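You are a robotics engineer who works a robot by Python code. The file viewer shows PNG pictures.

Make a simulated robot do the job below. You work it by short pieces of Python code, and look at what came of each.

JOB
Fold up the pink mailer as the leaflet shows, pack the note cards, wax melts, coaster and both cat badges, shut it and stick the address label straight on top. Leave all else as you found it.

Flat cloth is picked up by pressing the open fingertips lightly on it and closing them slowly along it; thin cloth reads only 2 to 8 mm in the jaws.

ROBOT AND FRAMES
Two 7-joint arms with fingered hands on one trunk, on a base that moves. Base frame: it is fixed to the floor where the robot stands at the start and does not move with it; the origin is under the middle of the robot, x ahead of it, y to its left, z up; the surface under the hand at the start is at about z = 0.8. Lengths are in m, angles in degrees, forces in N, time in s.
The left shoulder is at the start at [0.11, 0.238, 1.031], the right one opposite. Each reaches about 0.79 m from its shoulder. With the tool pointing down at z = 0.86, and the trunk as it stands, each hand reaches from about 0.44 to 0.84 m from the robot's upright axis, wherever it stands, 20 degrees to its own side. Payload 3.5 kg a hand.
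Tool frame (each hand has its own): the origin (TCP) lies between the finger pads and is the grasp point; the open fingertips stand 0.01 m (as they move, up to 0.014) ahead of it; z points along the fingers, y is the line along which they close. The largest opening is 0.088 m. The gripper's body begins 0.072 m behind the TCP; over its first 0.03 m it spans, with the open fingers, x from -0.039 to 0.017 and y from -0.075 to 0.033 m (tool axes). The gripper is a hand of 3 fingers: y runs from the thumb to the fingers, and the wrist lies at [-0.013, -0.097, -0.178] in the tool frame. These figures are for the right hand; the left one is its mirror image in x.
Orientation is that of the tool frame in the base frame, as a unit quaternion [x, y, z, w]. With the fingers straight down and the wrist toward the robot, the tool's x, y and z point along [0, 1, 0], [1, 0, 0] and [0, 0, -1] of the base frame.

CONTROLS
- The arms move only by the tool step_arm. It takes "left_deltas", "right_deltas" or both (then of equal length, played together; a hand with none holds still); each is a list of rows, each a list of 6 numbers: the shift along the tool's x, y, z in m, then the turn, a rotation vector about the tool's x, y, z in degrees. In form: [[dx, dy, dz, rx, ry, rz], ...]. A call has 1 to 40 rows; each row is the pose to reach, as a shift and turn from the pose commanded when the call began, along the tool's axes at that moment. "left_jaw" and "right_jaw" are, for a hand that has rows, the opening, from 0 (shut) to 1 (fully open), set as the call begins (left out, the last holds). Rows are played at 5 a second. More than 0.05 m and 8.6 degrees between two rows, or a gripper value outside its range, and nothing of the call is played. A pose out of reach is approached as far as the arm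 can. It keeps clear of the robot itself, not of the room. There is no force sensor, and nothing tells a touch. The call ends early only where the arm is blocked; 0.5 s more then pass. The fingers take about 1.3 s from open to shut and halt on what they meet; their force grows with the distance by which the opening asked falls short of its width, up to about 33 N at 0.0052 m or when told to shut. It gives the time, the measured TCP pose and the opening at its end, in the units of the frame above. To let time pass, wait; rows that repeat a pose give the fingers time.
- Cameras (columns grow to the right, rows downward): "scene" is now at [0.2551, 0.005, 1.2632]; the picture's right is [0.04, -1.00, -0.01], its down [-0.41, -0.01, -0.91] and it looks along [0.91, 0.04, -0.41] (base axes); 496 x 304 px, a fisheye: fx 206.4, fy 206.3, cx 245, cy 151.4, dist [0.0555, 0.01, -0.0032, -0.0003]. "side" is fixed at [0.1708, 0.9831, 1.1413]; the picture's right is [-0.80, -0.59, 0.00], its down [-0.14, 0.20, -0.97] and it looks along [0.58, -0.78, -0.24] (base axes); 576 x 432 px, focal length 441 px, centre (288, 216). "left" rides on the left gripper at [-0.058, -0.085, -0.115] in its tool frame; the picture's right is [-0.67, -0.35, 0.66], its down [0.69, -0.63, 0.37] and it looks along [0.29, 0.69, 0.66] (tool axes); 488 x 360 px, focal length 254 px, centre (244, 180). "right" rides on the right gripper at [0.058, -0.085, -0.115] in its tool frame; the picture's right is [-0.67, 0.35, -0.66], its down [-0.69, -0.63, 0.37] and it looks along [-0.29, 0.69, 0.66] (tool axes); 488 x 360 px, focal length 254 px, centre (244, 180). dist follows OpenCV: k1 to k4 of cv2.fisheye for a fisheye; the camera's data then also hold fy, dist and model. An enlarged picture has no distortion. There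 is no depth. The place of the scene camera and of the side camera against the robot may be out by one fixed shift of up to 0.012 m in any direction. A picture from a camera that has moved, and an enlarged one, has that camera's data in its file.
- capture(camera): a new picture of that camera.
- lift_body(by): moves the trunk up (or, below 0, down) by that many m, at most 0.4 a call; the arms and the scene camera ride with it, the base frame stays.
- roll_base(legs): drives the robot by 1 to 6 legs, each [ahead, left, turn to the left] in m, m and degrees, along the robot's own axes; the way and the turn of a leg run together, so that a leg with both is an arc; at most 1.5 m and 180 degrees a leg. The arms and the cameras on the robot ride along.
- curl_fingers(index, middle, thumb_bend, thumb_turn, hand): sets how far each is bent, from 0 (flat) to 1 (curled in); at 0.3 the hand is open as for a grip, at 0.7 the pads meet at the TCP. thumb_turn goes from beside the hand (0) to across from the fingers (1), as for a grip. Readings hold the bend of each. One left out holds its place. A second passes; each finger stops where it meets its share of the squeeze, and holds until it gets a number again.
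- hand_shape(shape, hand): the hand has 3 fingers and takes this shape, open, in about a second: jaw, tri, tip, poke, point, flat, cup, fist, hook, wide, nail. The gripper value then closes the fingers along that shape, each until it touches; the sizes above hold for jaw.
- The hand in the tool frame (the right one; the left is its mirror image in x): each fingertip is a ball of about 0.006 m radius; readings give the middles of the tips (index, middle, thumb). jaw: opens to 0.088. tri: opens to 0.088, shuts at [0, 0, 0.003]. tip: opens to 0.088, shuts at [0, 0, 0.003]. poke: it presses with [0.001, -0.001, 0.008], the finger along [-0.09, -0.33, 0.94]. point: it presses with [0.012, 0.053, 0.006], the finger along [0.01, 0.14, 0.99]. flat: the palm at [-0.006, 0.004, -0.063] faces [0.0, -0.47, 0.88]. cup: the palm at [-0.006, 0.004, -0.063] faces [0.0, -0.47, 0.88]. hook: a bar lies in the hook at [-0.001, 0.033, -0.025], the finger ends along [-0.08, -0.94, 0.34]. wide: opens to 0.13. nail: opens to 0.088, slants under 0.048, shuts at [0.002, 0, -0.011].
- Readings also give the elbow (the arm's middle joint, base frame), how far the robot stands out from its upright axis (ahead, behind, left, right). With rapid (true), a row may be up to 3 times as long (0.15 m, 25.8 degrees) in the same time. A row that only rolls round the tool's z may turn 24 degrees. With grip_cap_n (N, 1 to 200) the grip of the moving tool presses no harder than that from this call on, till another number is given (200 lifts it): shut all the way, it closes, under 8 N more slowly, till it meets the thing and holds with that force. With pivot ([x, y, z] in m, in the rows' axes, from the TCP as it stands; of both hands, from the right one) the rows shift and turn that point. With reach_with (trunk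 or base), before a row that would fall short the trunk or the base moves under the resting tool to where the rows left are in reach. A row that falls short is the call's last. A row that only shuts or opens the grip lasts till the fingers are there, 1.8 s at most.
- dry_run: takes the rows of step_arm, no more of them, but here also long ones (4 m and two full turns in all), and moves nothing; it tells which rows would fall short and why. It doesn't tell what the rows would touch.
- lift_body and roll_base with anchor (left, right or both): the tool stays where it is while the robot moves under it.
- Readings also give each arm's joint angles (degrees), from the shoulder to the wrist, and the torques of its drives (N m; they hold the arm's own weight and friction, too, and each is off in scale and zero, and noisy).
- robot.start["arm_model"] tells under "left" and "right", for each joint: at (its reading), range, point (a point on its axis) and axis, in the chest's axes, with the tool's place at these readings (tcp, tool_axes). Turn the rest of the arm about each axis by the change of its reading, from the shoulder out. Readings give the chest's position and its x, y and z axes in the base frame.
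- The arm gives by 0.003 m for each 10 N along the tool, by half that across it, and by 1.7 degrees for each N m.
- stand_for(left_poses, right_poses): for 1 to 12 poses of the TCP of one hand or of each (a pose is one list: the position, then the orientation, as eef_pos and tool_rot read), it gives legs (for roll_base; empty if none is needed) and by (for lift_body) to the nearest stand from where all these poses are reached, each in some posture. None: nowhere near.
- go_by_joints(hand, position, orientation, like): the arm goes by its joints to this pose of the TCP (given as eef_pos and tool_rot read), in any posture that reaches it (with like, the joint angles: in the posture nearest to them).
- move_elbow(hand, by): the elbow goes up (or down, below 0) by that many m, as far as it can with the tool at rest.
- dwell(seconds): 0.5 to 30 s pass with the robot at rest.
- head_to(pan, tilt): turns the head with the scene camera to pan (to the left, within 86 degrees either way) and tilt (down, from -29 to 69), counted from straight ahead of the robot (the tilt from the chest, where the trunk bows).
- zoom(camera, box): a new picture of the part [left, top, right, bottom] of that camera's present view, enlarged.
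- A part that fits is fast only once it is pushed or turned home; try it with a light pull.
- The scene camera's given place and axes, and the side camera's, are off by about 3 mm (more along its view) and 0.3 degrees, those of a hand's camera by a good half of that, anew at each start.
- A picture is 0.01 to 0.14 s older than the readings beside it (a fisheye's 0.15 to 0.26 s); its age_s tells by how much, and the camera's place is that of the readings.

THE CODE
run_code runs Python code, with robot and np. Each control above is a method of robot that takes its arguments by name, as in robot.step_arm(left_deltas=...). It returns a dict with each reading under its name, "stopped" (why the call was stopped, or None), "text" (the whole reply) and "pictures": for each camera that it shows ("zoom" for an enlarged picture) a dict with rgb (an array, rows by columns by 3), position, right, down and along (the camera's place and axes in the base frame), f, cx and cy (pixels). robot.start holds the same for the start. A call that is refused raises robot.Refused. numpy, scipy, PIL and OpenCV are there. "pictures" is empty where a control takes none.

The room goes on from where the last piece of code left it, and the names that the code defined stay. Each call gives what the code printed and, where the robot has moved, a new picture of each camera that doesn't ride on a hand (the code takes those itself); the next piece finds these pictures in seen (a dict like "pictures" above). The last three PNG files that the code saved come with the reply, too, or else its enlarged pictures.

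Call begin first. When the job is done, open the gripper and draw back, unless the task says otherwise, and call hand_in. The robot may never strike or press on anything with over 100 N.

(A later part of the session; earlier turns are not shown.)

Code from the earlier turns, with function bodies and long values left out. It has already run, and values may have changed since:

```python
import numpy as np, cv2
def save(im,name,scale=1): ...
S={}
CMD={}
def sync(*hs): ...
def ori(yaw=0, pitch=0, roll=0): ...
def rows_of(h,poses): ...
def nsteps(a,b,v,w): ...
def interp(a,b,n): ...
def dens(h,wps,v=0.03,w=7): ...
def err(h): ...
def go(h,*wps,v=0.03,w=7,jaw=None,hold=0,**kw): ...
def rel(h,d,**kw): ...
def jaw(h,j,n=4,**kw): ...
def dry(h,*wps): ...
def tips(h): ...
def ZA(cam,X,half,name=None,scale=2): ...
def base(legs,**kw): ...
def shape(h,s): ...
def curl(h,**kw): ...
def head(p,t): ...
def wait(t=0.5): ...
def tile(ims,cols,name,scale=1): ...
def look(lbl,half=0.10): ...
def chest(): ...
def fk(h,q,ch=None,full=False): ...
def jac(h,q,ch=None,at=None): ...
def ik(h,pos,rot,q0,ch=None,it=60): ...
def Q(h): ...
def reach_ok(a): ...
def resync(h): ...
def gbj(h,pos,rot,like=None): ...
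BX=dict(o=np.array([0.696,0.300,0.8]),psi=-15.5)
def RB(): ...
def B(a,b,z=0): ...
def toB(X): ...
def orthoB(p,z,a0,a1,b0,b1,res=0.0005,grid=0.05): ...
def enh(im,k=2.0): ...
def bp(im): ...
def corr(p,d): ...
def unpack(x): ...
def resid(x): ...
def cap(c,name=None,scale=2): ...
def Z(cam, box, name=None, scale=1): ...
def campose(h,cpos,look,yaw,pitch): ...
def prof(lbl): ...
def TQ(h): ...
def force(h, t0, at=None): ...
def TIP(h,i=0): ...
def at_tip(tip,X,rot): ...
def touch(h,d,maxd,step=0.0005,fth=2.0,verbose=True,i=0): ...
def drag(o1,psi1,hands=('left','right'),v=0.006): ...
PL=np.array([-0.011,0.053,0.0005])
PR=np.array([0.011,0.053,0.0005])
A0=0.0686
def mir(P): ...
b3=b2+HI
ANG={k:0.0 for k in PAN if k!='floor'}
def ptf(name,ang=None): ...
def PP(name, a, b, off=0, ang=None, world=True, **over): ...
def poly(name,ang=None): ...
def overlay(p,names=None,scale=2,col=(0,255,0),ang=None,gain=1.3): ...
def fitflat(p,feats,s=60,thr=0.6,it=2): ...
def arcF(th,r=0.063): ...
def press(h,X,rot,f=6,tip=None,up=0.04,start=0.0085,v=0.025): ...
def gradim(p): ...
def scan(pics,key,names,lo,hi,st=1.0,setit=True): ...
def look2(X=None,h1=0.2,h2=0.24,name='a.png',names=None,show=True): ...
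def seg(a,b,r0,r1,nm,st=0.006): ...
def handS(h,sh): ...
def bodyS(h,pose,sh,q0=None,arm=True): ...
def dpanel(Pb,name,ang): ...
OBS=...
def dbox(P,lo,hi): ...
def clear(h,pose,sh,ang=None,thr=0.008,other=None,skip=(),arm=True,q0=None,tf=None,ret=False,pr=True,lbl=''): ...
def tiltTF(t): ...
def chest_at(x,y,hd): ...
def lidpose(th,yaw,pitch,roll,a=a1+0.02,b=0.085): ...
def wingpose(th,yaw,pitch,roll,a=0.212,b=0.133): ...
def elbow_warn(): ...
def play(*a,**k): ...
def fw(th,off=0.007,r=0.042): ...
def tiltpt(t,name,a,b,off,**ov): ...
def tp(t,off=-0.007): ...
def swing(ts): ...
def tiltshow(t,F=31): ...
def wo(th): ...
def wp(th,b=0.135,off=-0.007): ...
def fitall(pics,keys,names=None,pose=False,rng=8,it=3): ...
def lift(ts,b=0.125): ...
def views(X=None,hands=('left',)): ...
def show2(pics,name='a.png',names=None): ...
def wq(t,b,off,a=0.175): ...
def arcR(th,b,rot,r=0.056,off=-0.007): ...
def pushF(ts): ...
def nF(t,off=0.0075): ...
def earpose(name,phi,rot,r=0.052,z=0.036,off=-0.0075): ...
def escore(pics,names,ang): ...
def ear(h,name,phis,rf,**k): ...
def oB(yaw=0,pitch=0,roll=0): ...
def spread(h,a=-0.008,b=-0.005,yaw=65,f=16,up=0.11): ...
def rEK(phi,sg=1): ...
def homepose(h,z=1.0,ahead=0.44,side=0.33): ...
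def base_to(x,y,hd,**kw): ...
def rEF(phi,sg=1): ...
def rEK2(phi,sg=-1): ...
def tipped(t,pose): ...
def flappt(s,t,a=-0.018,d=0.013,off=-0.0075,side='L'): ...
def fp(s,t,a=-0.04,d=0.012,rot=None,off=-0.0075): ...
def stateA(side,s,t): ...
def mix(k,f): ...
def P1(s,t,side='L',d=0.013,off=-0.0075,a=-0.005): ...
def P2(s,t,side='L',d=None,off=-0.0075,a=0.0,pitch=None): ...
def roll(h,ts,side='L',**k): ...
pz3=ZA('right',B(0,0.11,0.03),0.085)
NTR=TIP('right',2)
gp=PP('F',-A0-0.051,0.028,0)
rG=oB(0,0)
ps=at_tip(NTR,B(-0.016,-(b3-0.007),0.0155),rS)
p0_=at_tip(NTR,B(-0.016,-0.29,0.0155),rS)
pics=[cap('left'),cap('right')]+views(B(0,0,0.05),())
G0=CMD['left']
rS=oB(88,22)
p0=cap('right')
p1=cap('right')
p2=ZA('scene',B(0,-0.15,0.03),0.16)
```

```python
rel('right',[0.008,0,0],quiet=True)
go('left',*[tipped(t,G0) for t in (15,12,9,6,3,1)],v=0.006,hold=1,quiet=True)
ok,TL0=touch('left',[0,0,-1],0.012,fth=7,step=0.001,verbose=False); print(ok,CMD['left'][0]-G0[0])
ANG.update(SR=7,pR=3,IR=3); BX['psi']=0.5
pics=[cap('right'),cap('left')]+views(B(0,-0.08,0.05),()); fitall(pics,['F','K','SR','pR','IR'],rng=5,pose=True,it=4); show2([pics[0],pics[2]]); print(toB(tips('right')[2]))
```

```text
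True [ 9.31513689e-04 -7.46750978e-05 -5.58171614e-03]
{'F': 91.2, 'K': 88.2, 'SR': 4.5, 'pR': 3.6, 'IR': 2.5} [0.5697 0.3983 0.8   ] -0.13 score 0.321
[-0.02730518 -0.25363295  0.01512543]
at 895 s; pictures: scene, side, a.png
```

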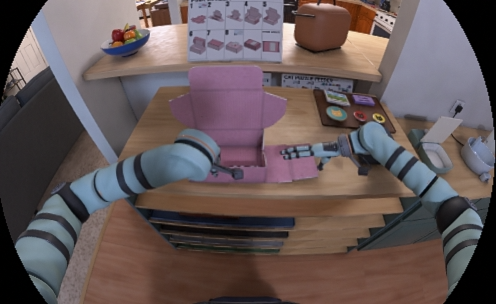

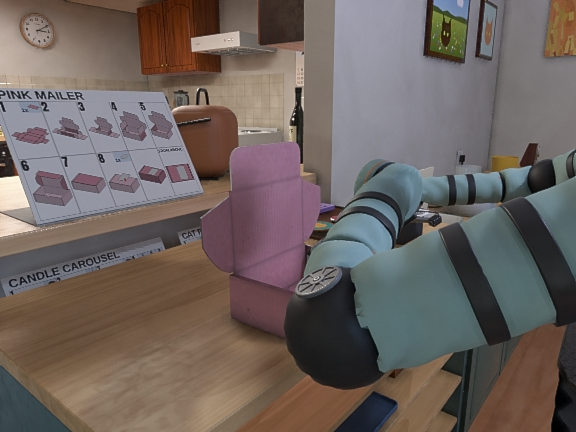

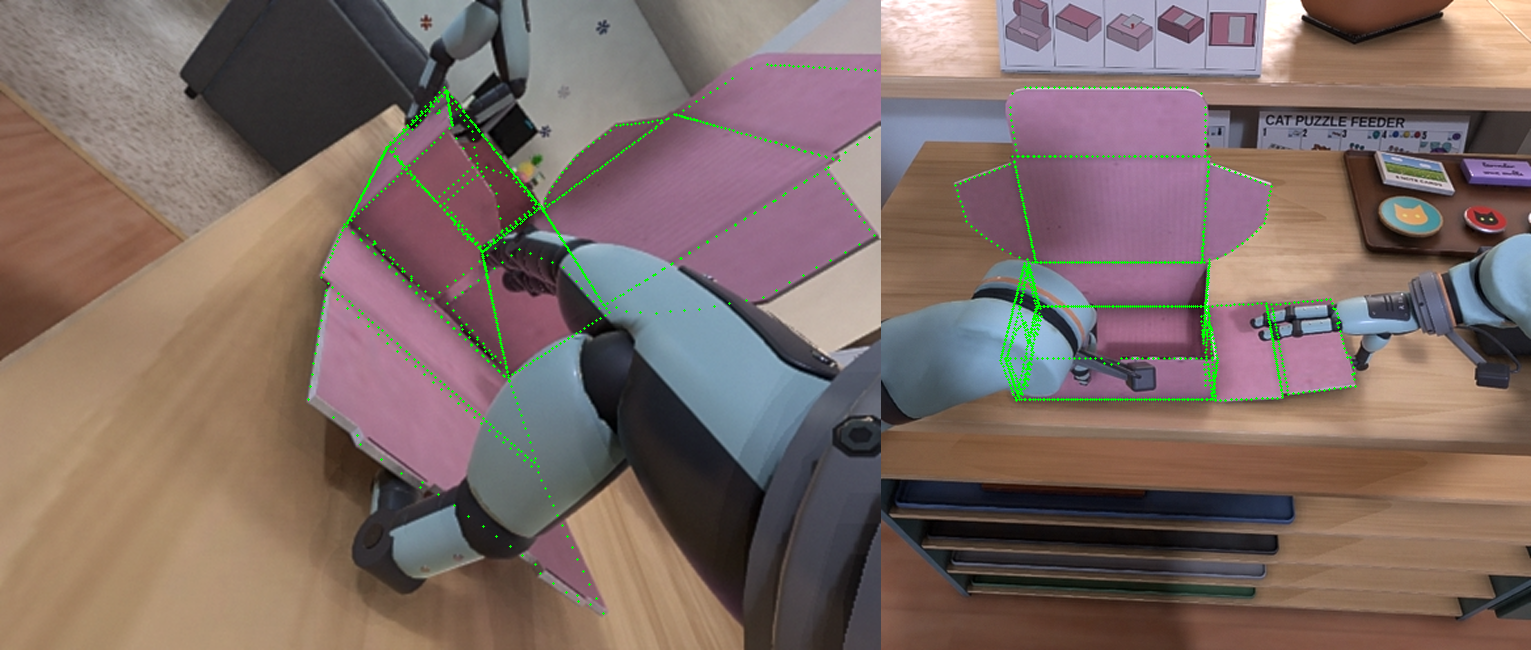

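```python
rS=oB(86,22)
def fp(s,t,a=-0.032,d=0.012,off=-0.0075): return at_tip(NTR,flappt(s,t,a,d,off,'R'),rS)
go('right',fp(11,5,-0.028,0.008),fp(20,8,-0.03,0.011),fp(30,9),fp(40,10),fp(50,10),fp(60,11),v=0.006,hold=1)
go('right',fp(48,9),fp(38,6),fp(28,3),fp(20,2),v=0.008,quiet=True)
go('right',(CMD['right'][0]+RB().apply([0,-0.04,0.0]),None),at_tip(NTR,B(-0.03,-0.31,0.13),rS),quiet=True)
go('left',G0,v=0.003,quiet=True); jaw('left',0.4,quiet=True,n=3,grip_cap_n=200); rel('left',[0,0,0.075],quiet=True)
jaw('left',1,quiet=True); curl('left',index=0.32,middle=0.32,thumb_bend=0.32,thumb_turn=1.0)
go('left',(B(-0.03,0.12,0.14),oB(-55,0)),quiet=True)
shape('right','point'); wait(1)
ANG.update(SR=32,pR=1,IR=1)
pics=[cap('right'),cap('left')]+views(B(0,-0.05,0.06),()); fitall(pics,['SR','pR','IR','K','lid','wR','F','eFR','eKR'],rng=8,pose=True,it=3); show2([pics[0],pics[2]])
hp=(B(-0.004,0.030,0.0115),oB(-64,0))
clear('left',hp,'open',thr=0.015,skip=('itip','mtip','ttip','i3','m3','t3'))
for s,t in ((32,1),(60,10),(90,13),(90,43)):
    clear('right',P1(s,t,'R'),'point',ang=stateA('R',s,t),skip=('itip',),thr=0.02,other=(hp,'open'),lbl=(s,t))
print(PP('wR',0.205,-0.16,0.00135,world=False),PP('wR',0.163,-0.13,0.00135,world=False))
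```

```text
right [0.5404 0.2653 0.9289] err mm [ 0.9 -0.5  0.9] deg 0.1 open 0.0908
{'SR': 33.0, 'pR': -0.3, 'IR': 1.8, 'K': 88.2, 'lid': -1.1, 'wR': 3.2, 'F': 90.7, 'eFR': 97.1, 'eKR': 96.0} [0.5692 0.3998 0.8   ] -0.33 score 0.417
 left  {'floor': ('i2', 8), 'table': ('i2', 11)}
(32, 1) right  {'IR': ('i2', 3), 'disp': ('wrist', 7)}
(60, 10) right  {'IR': ('i2', 8)}
(90, 13) right  {'IR': ('i2', 9)}
(90, 43) right  {'pR': ('m2', 18), 'IR': ('i2', 6)}
[ 0.06919756 -0.15982516  0.13788116] [ 0.06874515 -0.12987194  0.09585022]
at 919 s; pictures: scene, side, a.png
```

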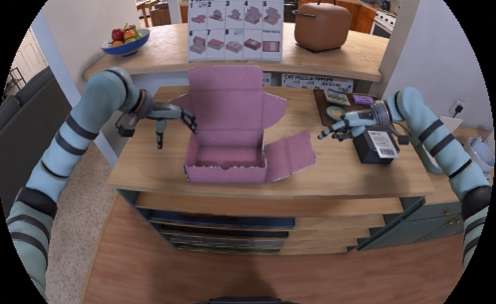

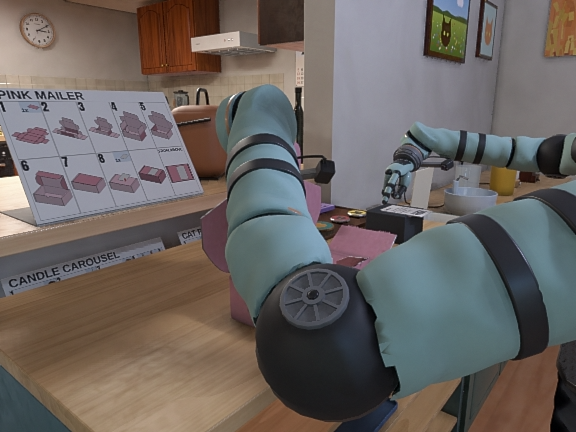

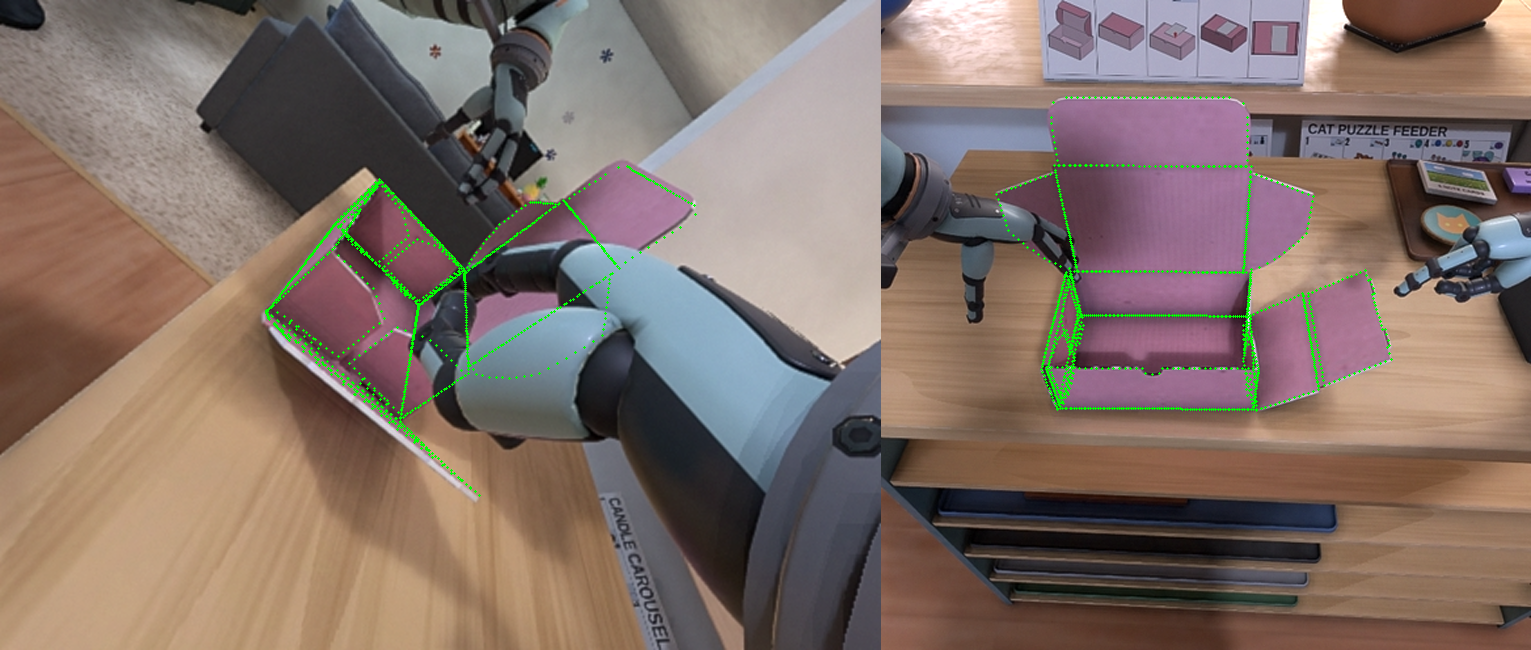

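```python
TL0=spread('left',a=-0.004,b=-0.030,yaw=64,f=18,up=0.12)
def P1(s,t,side='R',d=0.013,off=-0.0075,a=-0.008):
    sg=1 if side=='L' else -1; A=s+2*t
    return at_tip(PL if sg>0 else PR,flappt(s,t,a,d,off,side),oB(-sg*np.interp(A,[35,70,110],[48,70,85]),np.interp(A,[35,70,110,150],[35,30,20,10])))
pa=P1(31,1,d=-0.018,off=-0.012); pb=P1(31,1,d=0.010,off=-0.012)
clear('right',pa,'point',thr=0.04); clear('right',pb,'point',thr=0.04); clear('right',P1(45,7),'point',ang=stateA('R',45,7),thr=0.04)
go('right',(pa[0]+[0,-0.01,0.05],pa[1]),pa,pb,v=0.012); print(S['right_elbow'])
p0=cap('right')
go('right',*[P1(*x) for x in ((36,3),(45,7),(53,9),(60,10),(68,11),(75,11))],v=0.006,hold=1)
ANG.update(SR=76,pR=10,IR=11)
pics=[cap('right'),cap('left')]+views(B(0,-0.05,0.06),()); fitall(pics,['SR','pR','IR','K','wR'],rng=6,pose=True,it=2); show2(pics[:3])
```

```text
spread left True [-0.3 27.9 11.8] [[-0.0047, 0.0492, 0.0031], [0.0091, 0.0512, 0.0044], [-0.0012, -0.044, 0.0029]]
 right  {'IR': ('itip', 17)}
 right  {'IR': ('itip', 9)}
 right  {'IR': ('itip', 0)}
right [0.5399 0.1261 0.8346] err mm [ 1.4 -0.1 -0.7] deg 0.4 open 0.0806
[0.1711, -0.1396, 0.9652]
right [0.5643 0.2219 0.9171] err mm [1.7 0.3 1.2] deg 0.3 open 0.0806
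{'SR': 79.8, 'pR': 4.0, 'IR': 8.0, 'K': 88.2, 'wR': 3.6} [0.5692 0.4003 0.8   ] -0.54 score 0.334
at 941 s; pictures: scene, side, a.png
```

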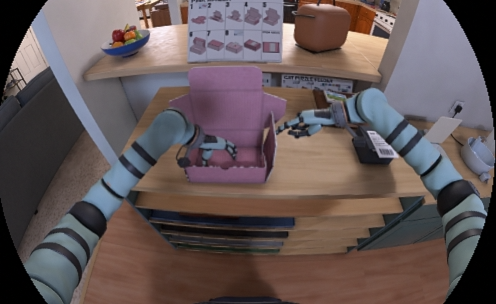

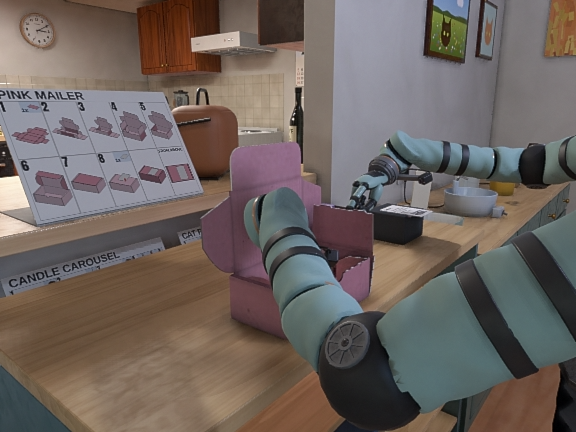

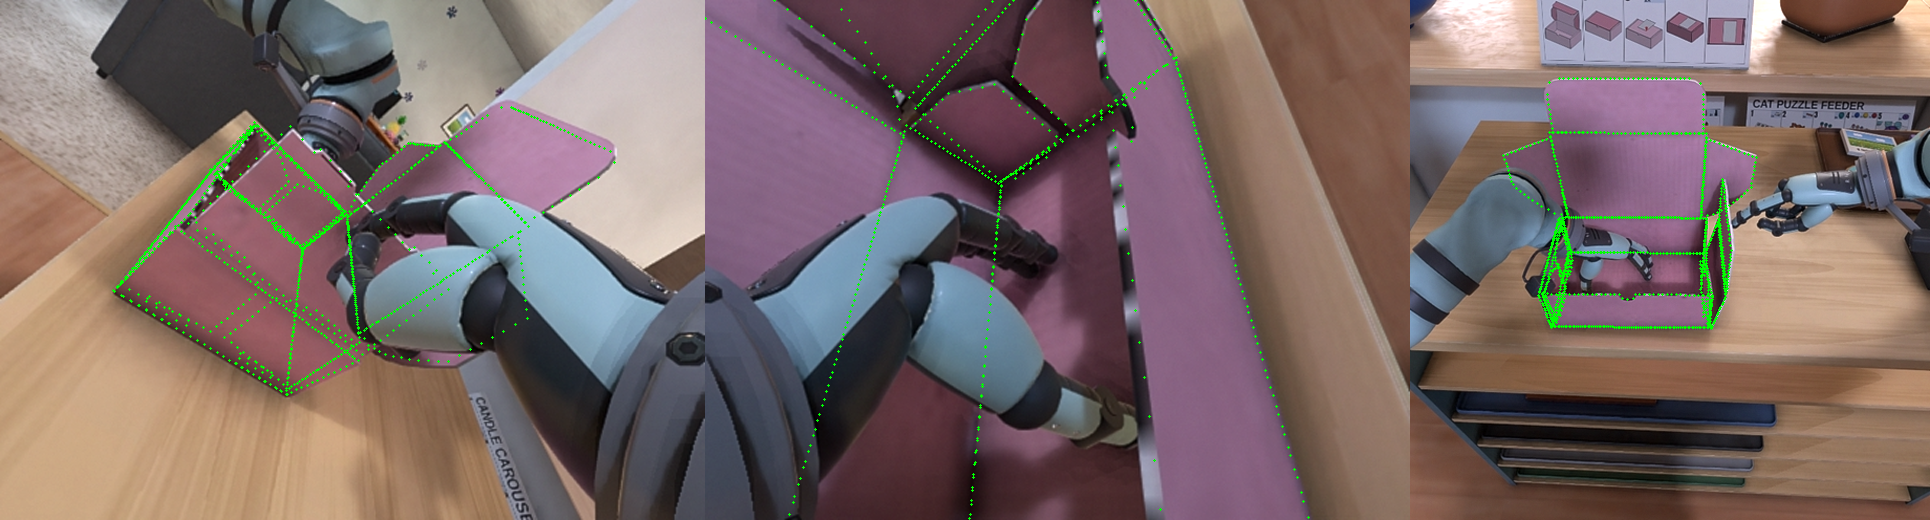

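```python
go('right',*[P1(*x) for x in ((83,12),(90,13),(90,18),(90,23),(90,28),(90,33),(90,38),(90,42))],v=0.006,hold=1)
ANG.update(SR=88,pR=43,IR=41)
pics=[cap('right'),cap('left')]+views(B(0,-0.05,0.06),()); fitall(pics,['SR','pR','IR'],rng=6,it=2); show2(pics[:3],'b.png')
go('right',*[P1(*x) for x in ((90,35),(88,26),(82,18),(72,14),(62,11),(56,9))],v=0.01,quiet=True)
go('right',(CMD['right'][0]+RB().apply([0,-0.03,0.0]),None),(B(0.0,-0.25,0.16),oB(86,15)),quiet=True)
shape('right','jaw'); jaw('right',1,quiet=True); curl('right',index=0.57,middle=0.56,thumb_bend=0.3,thumb_turn=1.0); wait(2); print(S['right_fingertips'],S['right_bend'])
ANG.update(SR=66,pR=20,IR=18)
pics=[cap('right'),cap('left')]+views(B(0,-0.05,0.06),()); fitall(pics,['SR','pR','IR'],names=['SR','pR','IR'],rng=10,it=4)
```

```text
right [0.569  0.3015 0.8845] err mm [2.4 1.5 1. ] deg 0.6 open 0.0806
{'SR': 89.5, 'pR': 40.4, 'IR': 41.0} [0.5692 0.4003 0.8   ] -0.54 score 0.325
[[0.0056, 0.0207, 0.0041], [-0.01, 0.0225, 0.0029], [0.0003, -0.0513, 0.0011]] [0.56, 0.56, 0.35, 0.97]
{'SR': 65.6, 'pR': 21.6, 'IR': 18.7} [0.5692 0.4003 0.8   ] -0.54 score 0.494
at 956 s; pictures: scene, side, b.png
```

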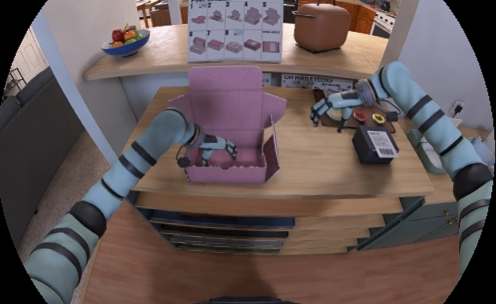

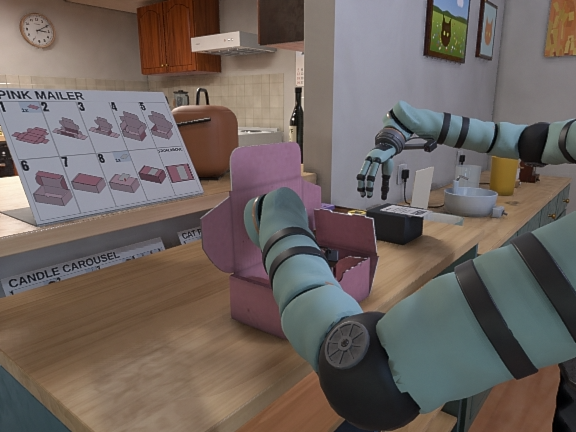

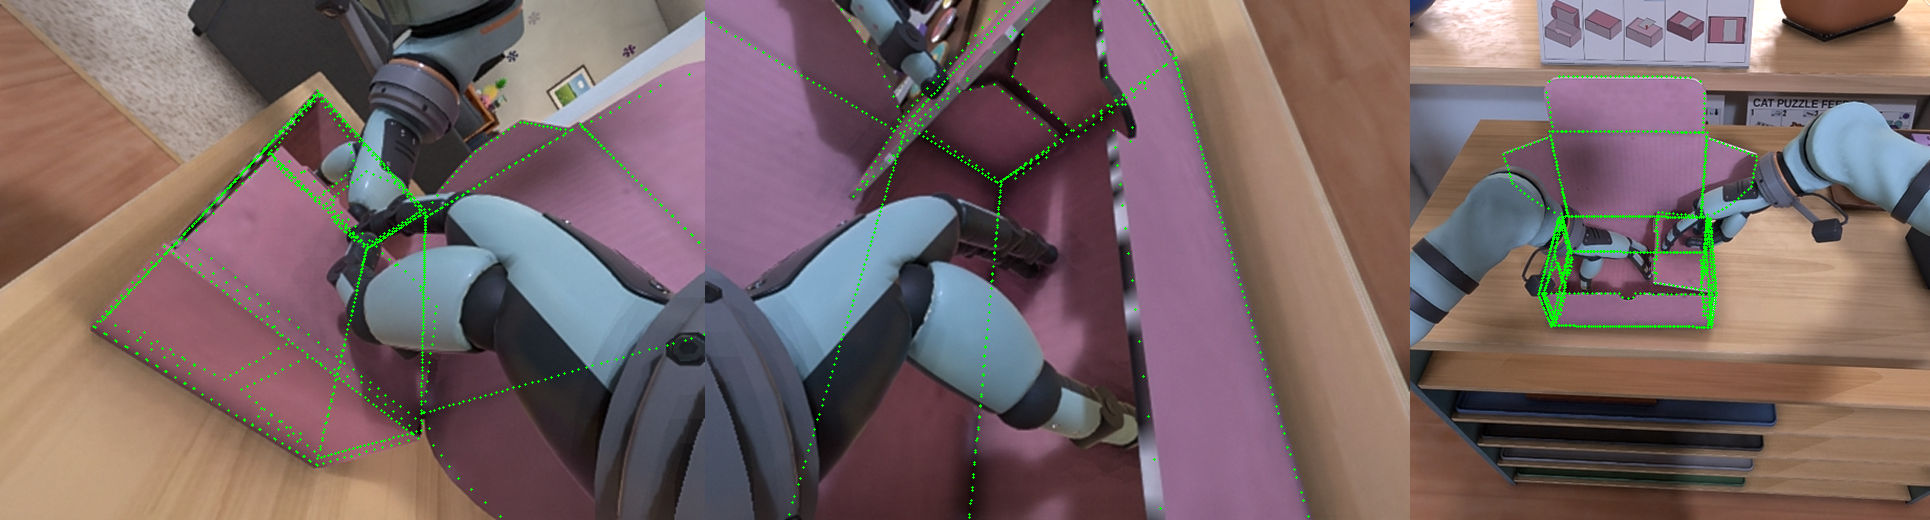

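```python
import inspect
FT=(TIP('right',0)+TIP('right',1))/2; print(FT)
path=[P2(66,20,'R',off=-0.03),P2(66,20,'R',off=-0.012)]+[P2(s,t,'R') for s,t in [(72,20),(80,22),(88,25),(89,32),(89,39),(89,46),(89,52),(89.5,60),(89.5,70),(89.5,82)]]
print(dry('right',*path))
for p in path: print(np.round(toB(p[0])*1000))
pics=views(hands=('left','right'))
show2(pics)
```

```text
[-0.0022  0.0216  0.0035]
every row is in reach
right fingertips at the last pose, as now bent (base frame): [[0.563, 0.319, 0.83], [0.578, 0.319, 0.831], [0.564, 0.247, 0.839]]
{'stopped': None, 'text': 'every row is in reach\nright fingertips at the last pose, as now bent (base frame): [[0.563, 0.319, 0.83], [0.578, 0.319, 0.831], [0.564, 0.247, 0.839]]', 'every row is in reach': '', 'right fingertips at the last pose, as now bent (base frame)': [[0.563, 0.319, 0.83], [0.578, 0.319, 0.831], [0.564, 0.247, 0.839]], 'pictures': {}}
[  -3. -172.  131.]
[  -3. -155.  126.]
[  -3. -137.  126.]
[  -3. -115.  126.]
[ -3. -93. 121.]
[ -3. -81. 111.]
[ -3. -75. 100.]
[ -3. -72.  89.]
[ -3. -72.  77.]
[ -3. -76.  63.]
[ -3. -86.  48.]
[  -3. -103.   36.]
at 956 s; pictures: scene, side
```

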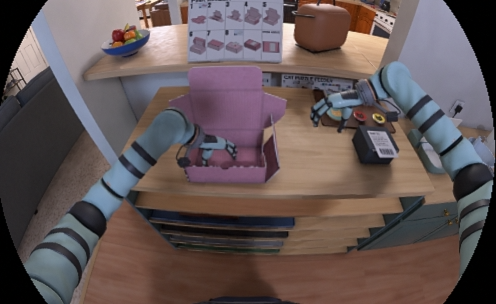

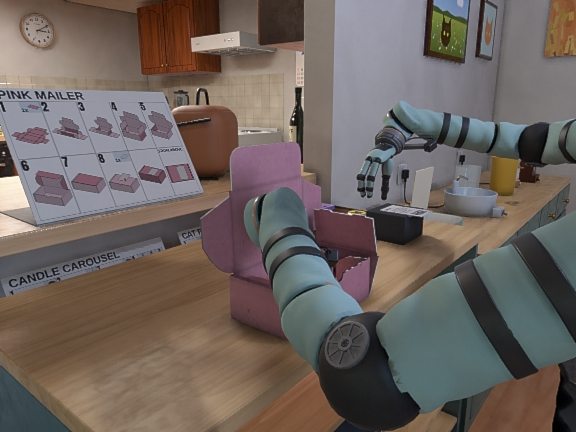

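```python
print(np.round([toB(t) for t in tips('left')],3), np.round(force('left',TL0),1))
go('right',*path[:2],v=0.015,quiet=True)
T0=TQ('right')
go('right',*path[2:5],v=0.005,hold=1,quiet=True)
print(np.round(RB().inv().apply(force('right',T0)),1))
go('right',*path[5:7],v=0.005,hold=1,quiet=True)
print(np.round(RB().inv().apply(force('right',T0)),1))
ANG.update(SR=89,pR=39,IR=39)
pics=views(hands=('left','right'))
show2(pics[:3])
```

```text
[[ 0.017 -0.018  0.01 ]
 [ 0.03  -0.015  0.009]
 [-0.02   0.066  0.009]] [ 0.3  2.6 20.8]
[-0.6 -0.2  0. ]
[-0.8 -0.1  0.8]
at 964 s; pictures: scene, side, a.png
```

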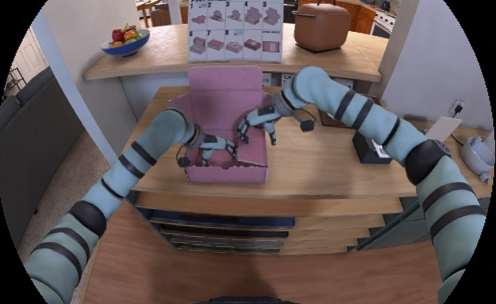

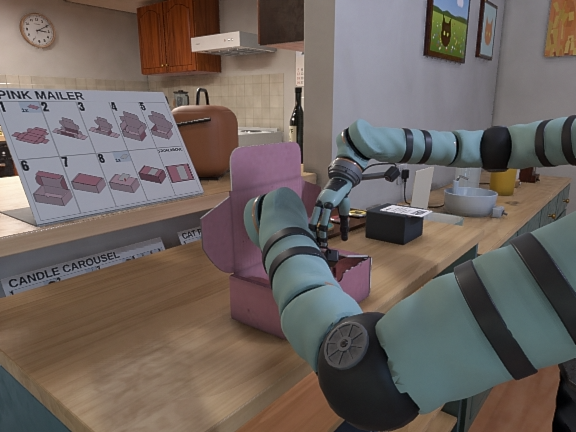

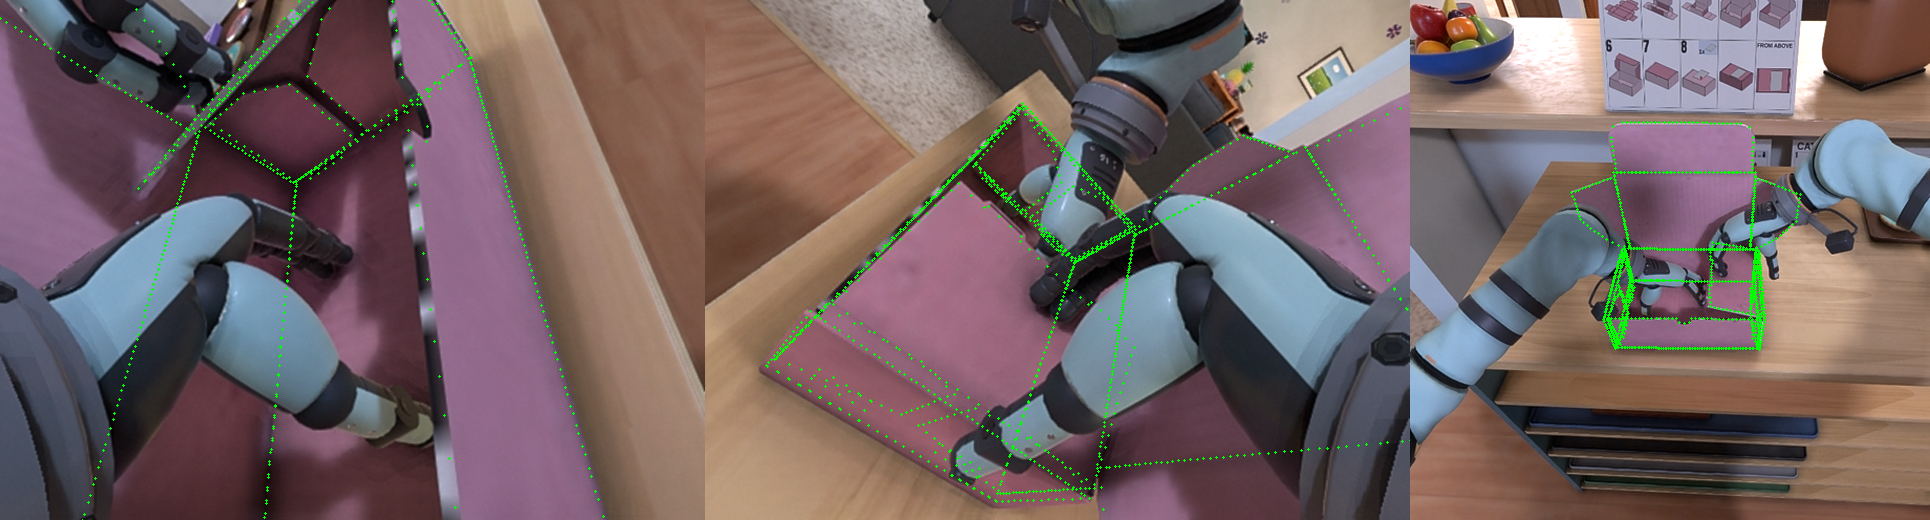

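```python
roll('right',[46,52],'R')
roll('right',[56,60],'R')
roll('right',[65,70],'R')
ANG.update(SR=89,pR=70,IR=70)
pics=views(hands=('left','right'))
show2(pics[:3])
```

```text
52 [-1.4  1.2  0. ] [array([ -4., -49.,  72.]), array([ 10., -49.,  73.]), array([  -4., -122.,   76.])]
60 [-0.6  1.2  1.3] [array([ -4., -53.,  58.]), array([  9., -55.,  57.]), array([  -4., -126.,   64.])]
70 [-1.1  1.8  0.9] [array([ -4., -64.,  43.]), array([ 10., -63.,  45.]), array([  -4., -137.,   51.])]
at 970 s; pictures: scene, side, a.png
```

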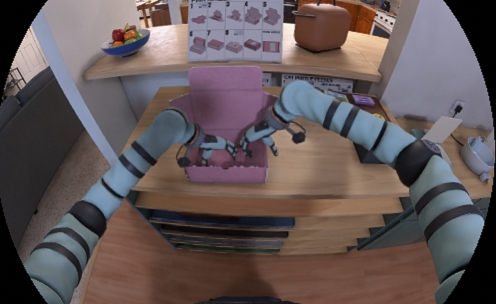

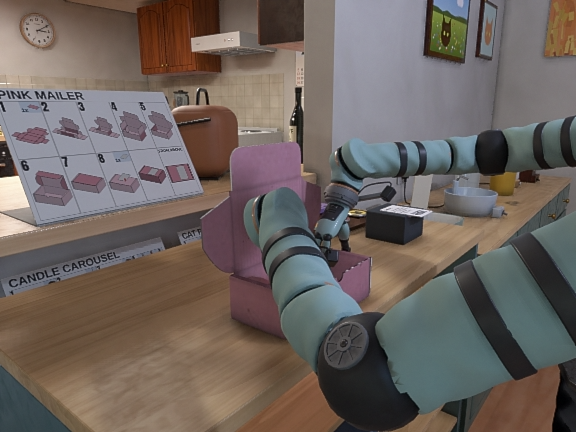

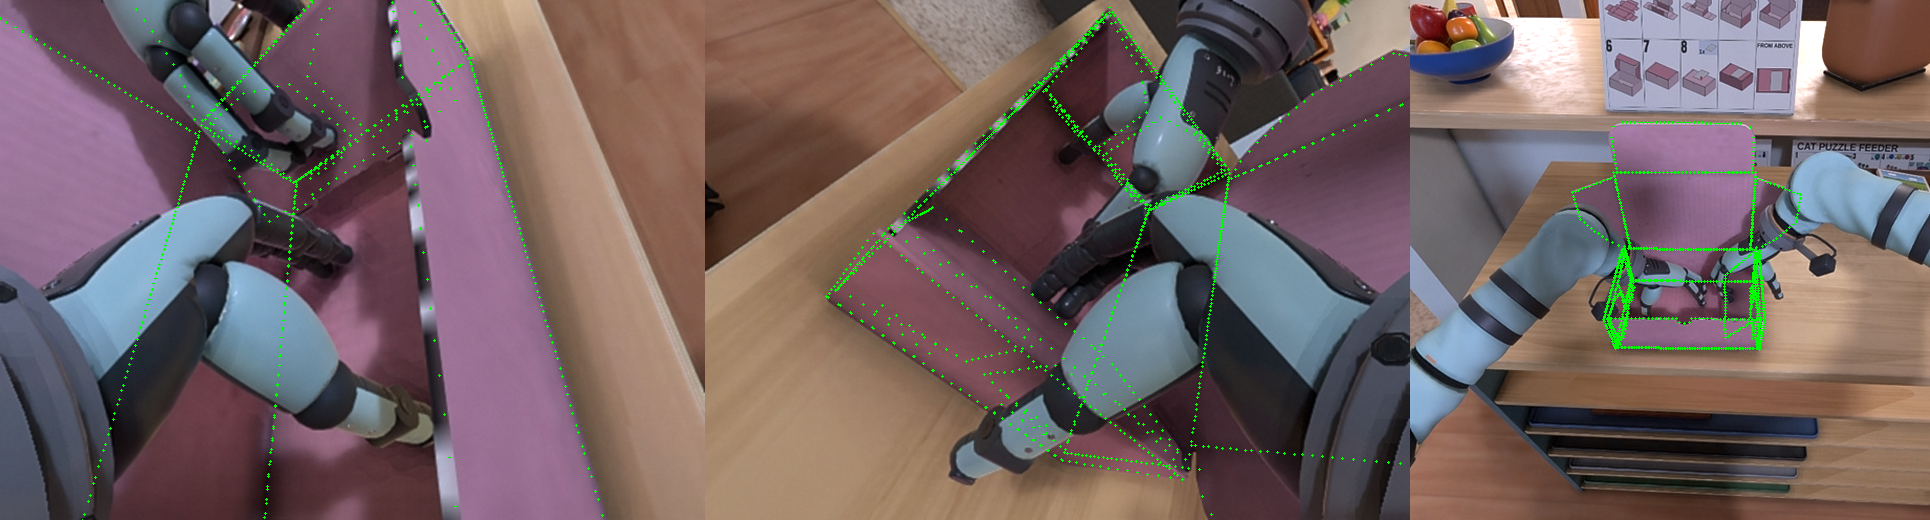

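```python
roll('right',[74,77],'R')
roll('right',[80],'R')
roll('right',[82],'R')
print(np.round(toB(CMD['right'][0])*1000,1) if isinstance(CMD['right'],(tuple,list)) else CMD['right'])
ANG.update(SR=89,pR=82,IR=82)
pics=[cap('left'),cap('right'),ZA('left',B(0.03,-0.095,0.01),0.045)]
show2(pics[:3],names=['F','K','IR'])
```

```text
77 [-1.   2.5  0.1] [array([ -4., -73.,  33.]), array([ 10., -74.,  35.]), array([  -4., -145.,   42.])]
80 [-0.7  2.2 -0. ] [array([ -4., -77.,  31.]), array([ 10., -77.,  32.]), array([  -3., -149.,   40.])]
82 [-1.3  5.9  0.9] [array([ -6., -79.,  32.]), array([ 11., -80.,  32.]), array([  -5., -150.,   41.])]
[  -3.3 -102.9   35.9]
at 974 s; pictures: scene, side
```

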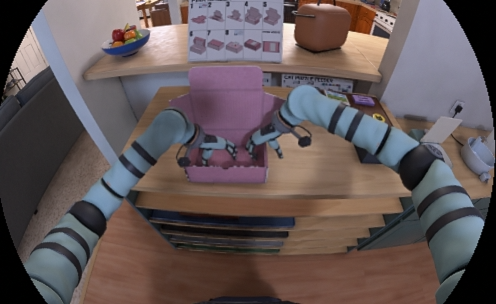

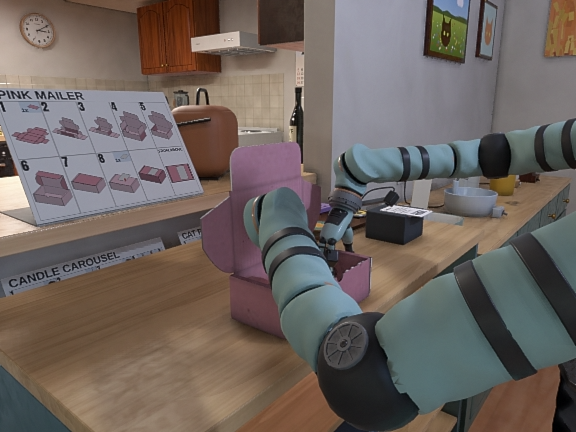

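```python
print(S['right_bend'])
curl('right',thumb_bend=0.62); print(S['right_bend'],[np.round(toB(t)*1000) for t in tips('right')])
go('right',(B(-0.0033,-0.1045,0.0355),oB(87,-3)),v=0.004,quiet=True)
jaw('right',0,n=6); print(S['right_opening'],S['right_bend'],[np.round(toB(t)*1000) for t in tips('right')],np.round(RB().inv().apply(force('right',T0)),1))
ANG.update(SR=89.5,pR=90,IR=90)
pics=[cap('left'),cap('right')]
show2(pics,names=['F','K','IR'])
ZA('left',B(0.03,-0.100,0.005),0.04,'z.png');
```

```text
[0.57, 0.55, 0.35, 0.97]
[0.55, 0.56, 0.61, 1.0] [array([ -3., -80.,  30.]), array([ 11., -80.,  31.]), array([  -3., -116.,   36.])]
right [0.5653 0.2939 0.8352] err mm [ 0.4 -2.  -0.3] deg 0.4 open 0.0152
0.0152 [0.66, 0.65, 0.69, 1.0] [array([ -4., -95.,  33.]), array([  7., -93.,  34.]), array([  -2., -110.,   34.])] [-5.5 -4.9 -2.6]
at 978 s; pictures: scene, side, a.png, z.png
```

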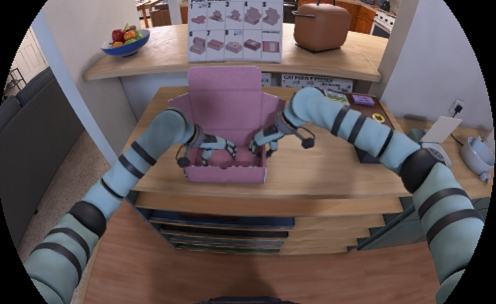

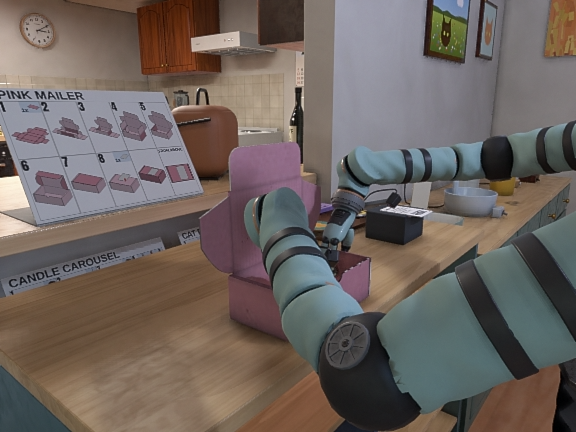

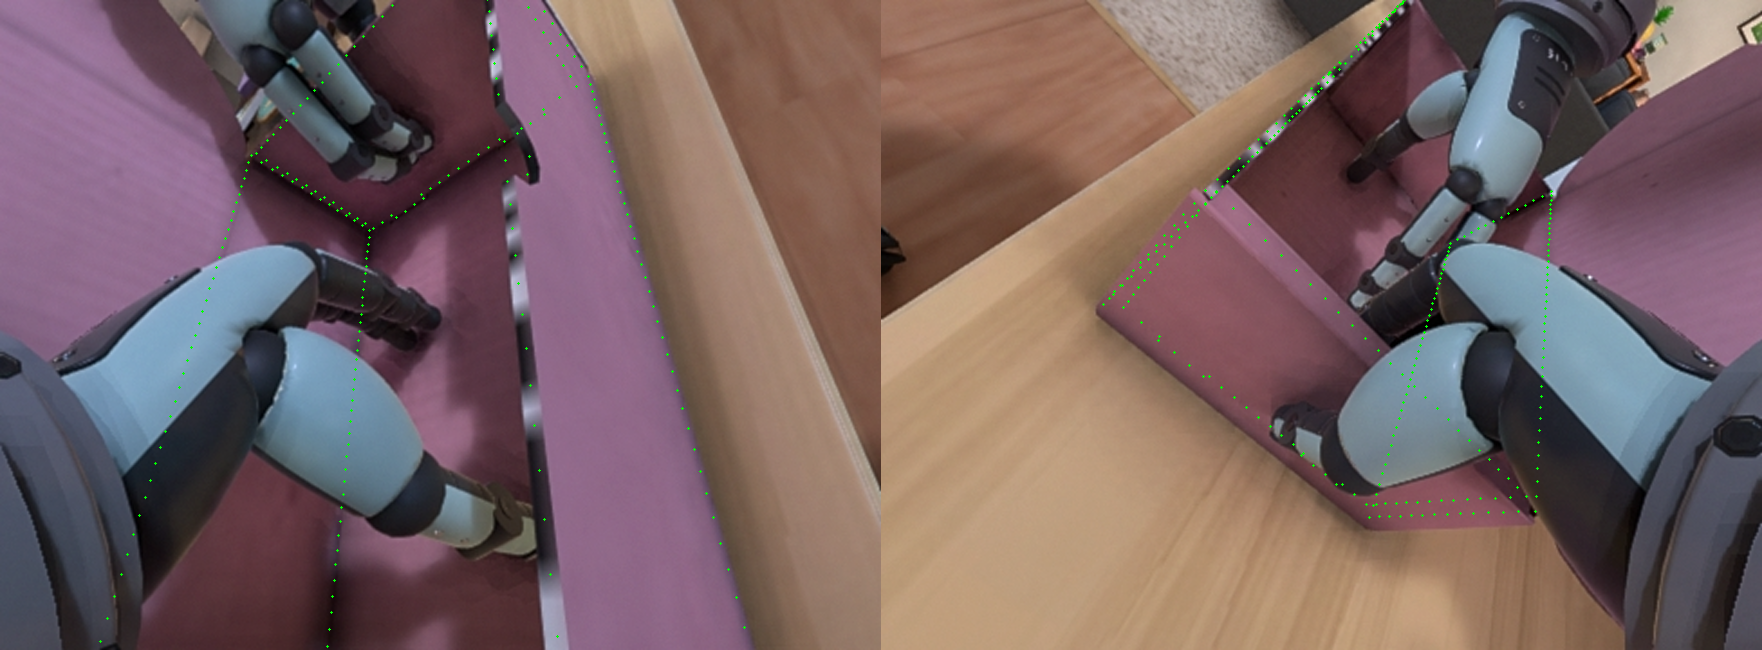

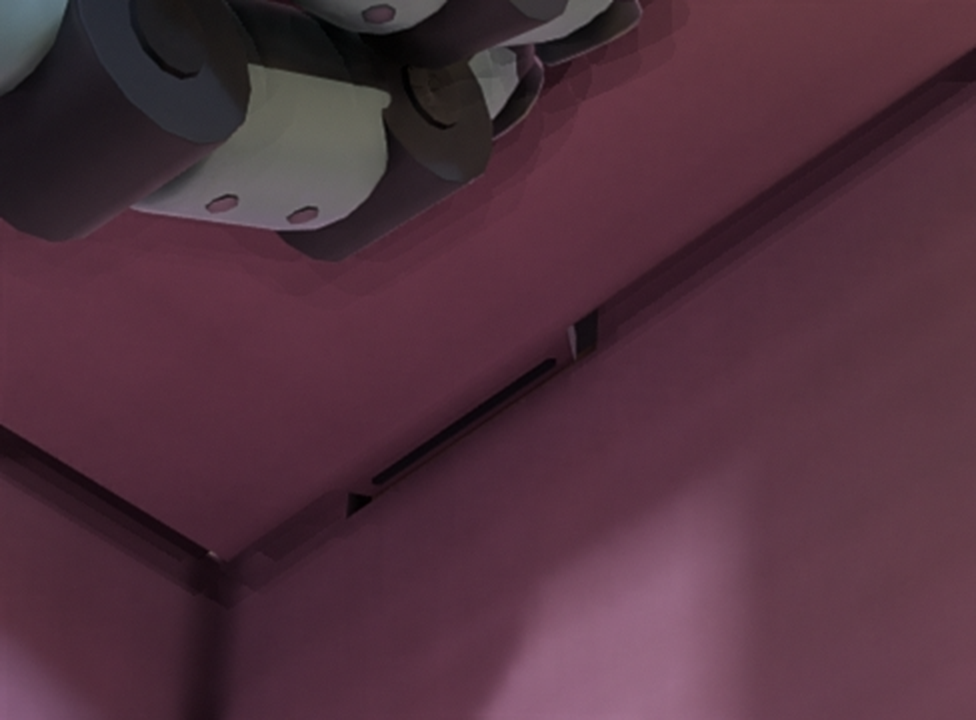

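```python
wait(1); print(S['right_opening'])
jaw('right',0.35,n=5); jaw('right',0.6,n=4)
a=ZA('left',B(0.03,-0.100,0.005),0.04); b=ZA('right',B(-0.03,0.100,0.005),0.04)
pics=[cap('left'),cap('right')]
fitall(pics,['SR'],names=['F','K','SR','SL','lid'],pose=True,rng=2)
show2(pics,names=['F','K','IR','SR'])
save(np.hstack([a['rgb'],b['rgb']]),'z.png')
```

```text
0.0141
right [0.5672 0.2961 0.8356] err mm [2.3 0.2 0.1] deg 0.1 open 0.0322
right [0.5672 0.2962 0.8356] err mm [2.3 0.3 0.1] deg 0.1 open 0.0511
{'SR': 90.0} [0.5692 0.4013 0.8   ] -0.96 score 0.303
at 983 s; pictures: scene, side, a.png, z.png
```

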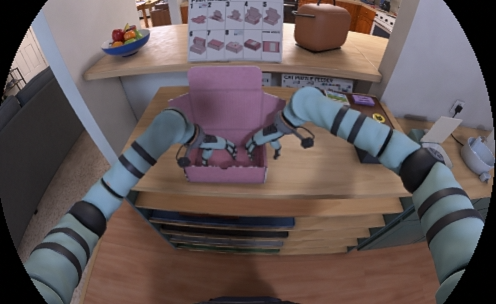

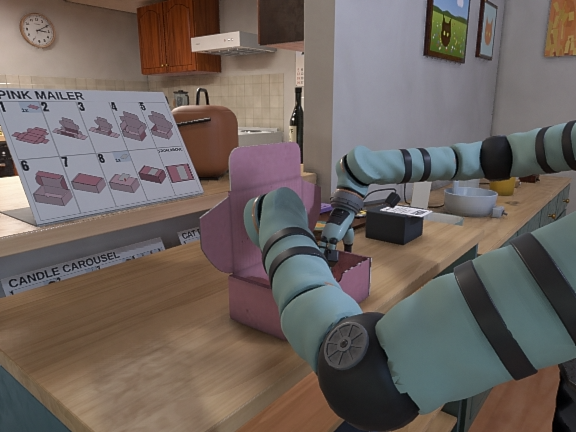

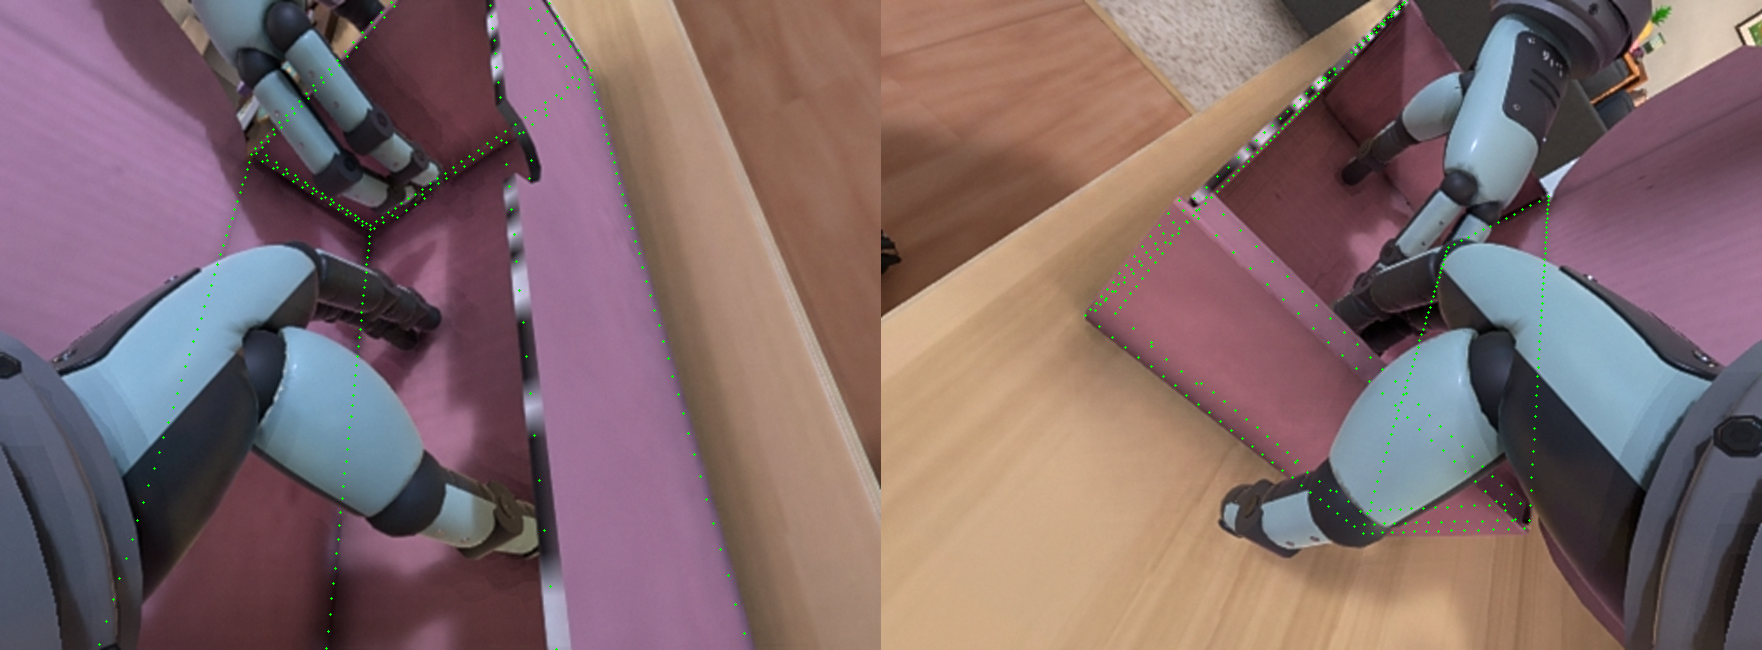

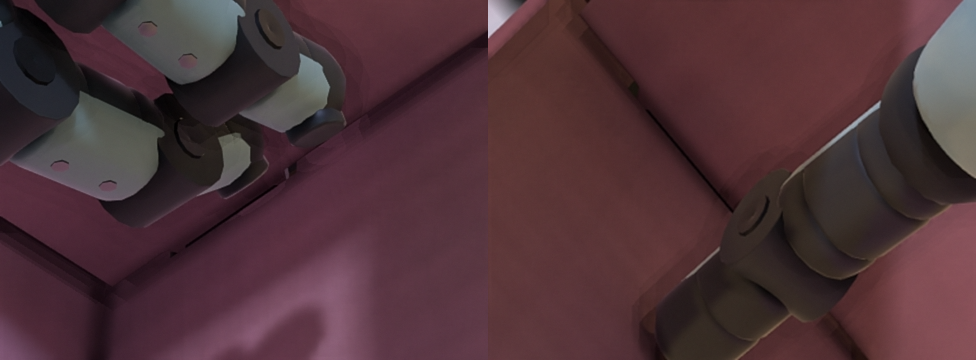

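```python
go('right',(B(-0.0033,-0.1045,0.13),oB(87,-3)),(B(-0.02,-0.22,0.2),oB(70,10)),v=0.02,quiet=True)
a=ZA('left',B(0.03,-0.100,0.005),0.05)
go('left',(B(-0.004,0.030,0.03),oB(-65,0)),(B(-0.004,0.030,0.12),oB(-65,0)),v=0.015,quiet=True)
b=ZA('left',B(0.0,-0.100,0.005),0.075)
go('left',(B(-0.03,0.22,0.2),oB(-70,10)),v=0.03,quiet=True)
pics=views(hands=('left','right'))
fitall(pics,['F','K','lid','wL','wR','tuck'],names=['F','K','SR','SL','lid','wL','wR','tuck'],pose=True,rng=3)
show2(pics[:3])
save(np.hstack([a['rgb'],b['rgb']]),'z.png')
```

```text
{'F': 89.7, 'K': 87.6, 'lid': -0.7, 'wL': 6.9, 'wR': 4.2, 'tuck': -1.5} [0.5702 0.4008 0.8   ] -0.96 score 0.423
at 990 s; pictures: scene, side, a.png, z.png
```

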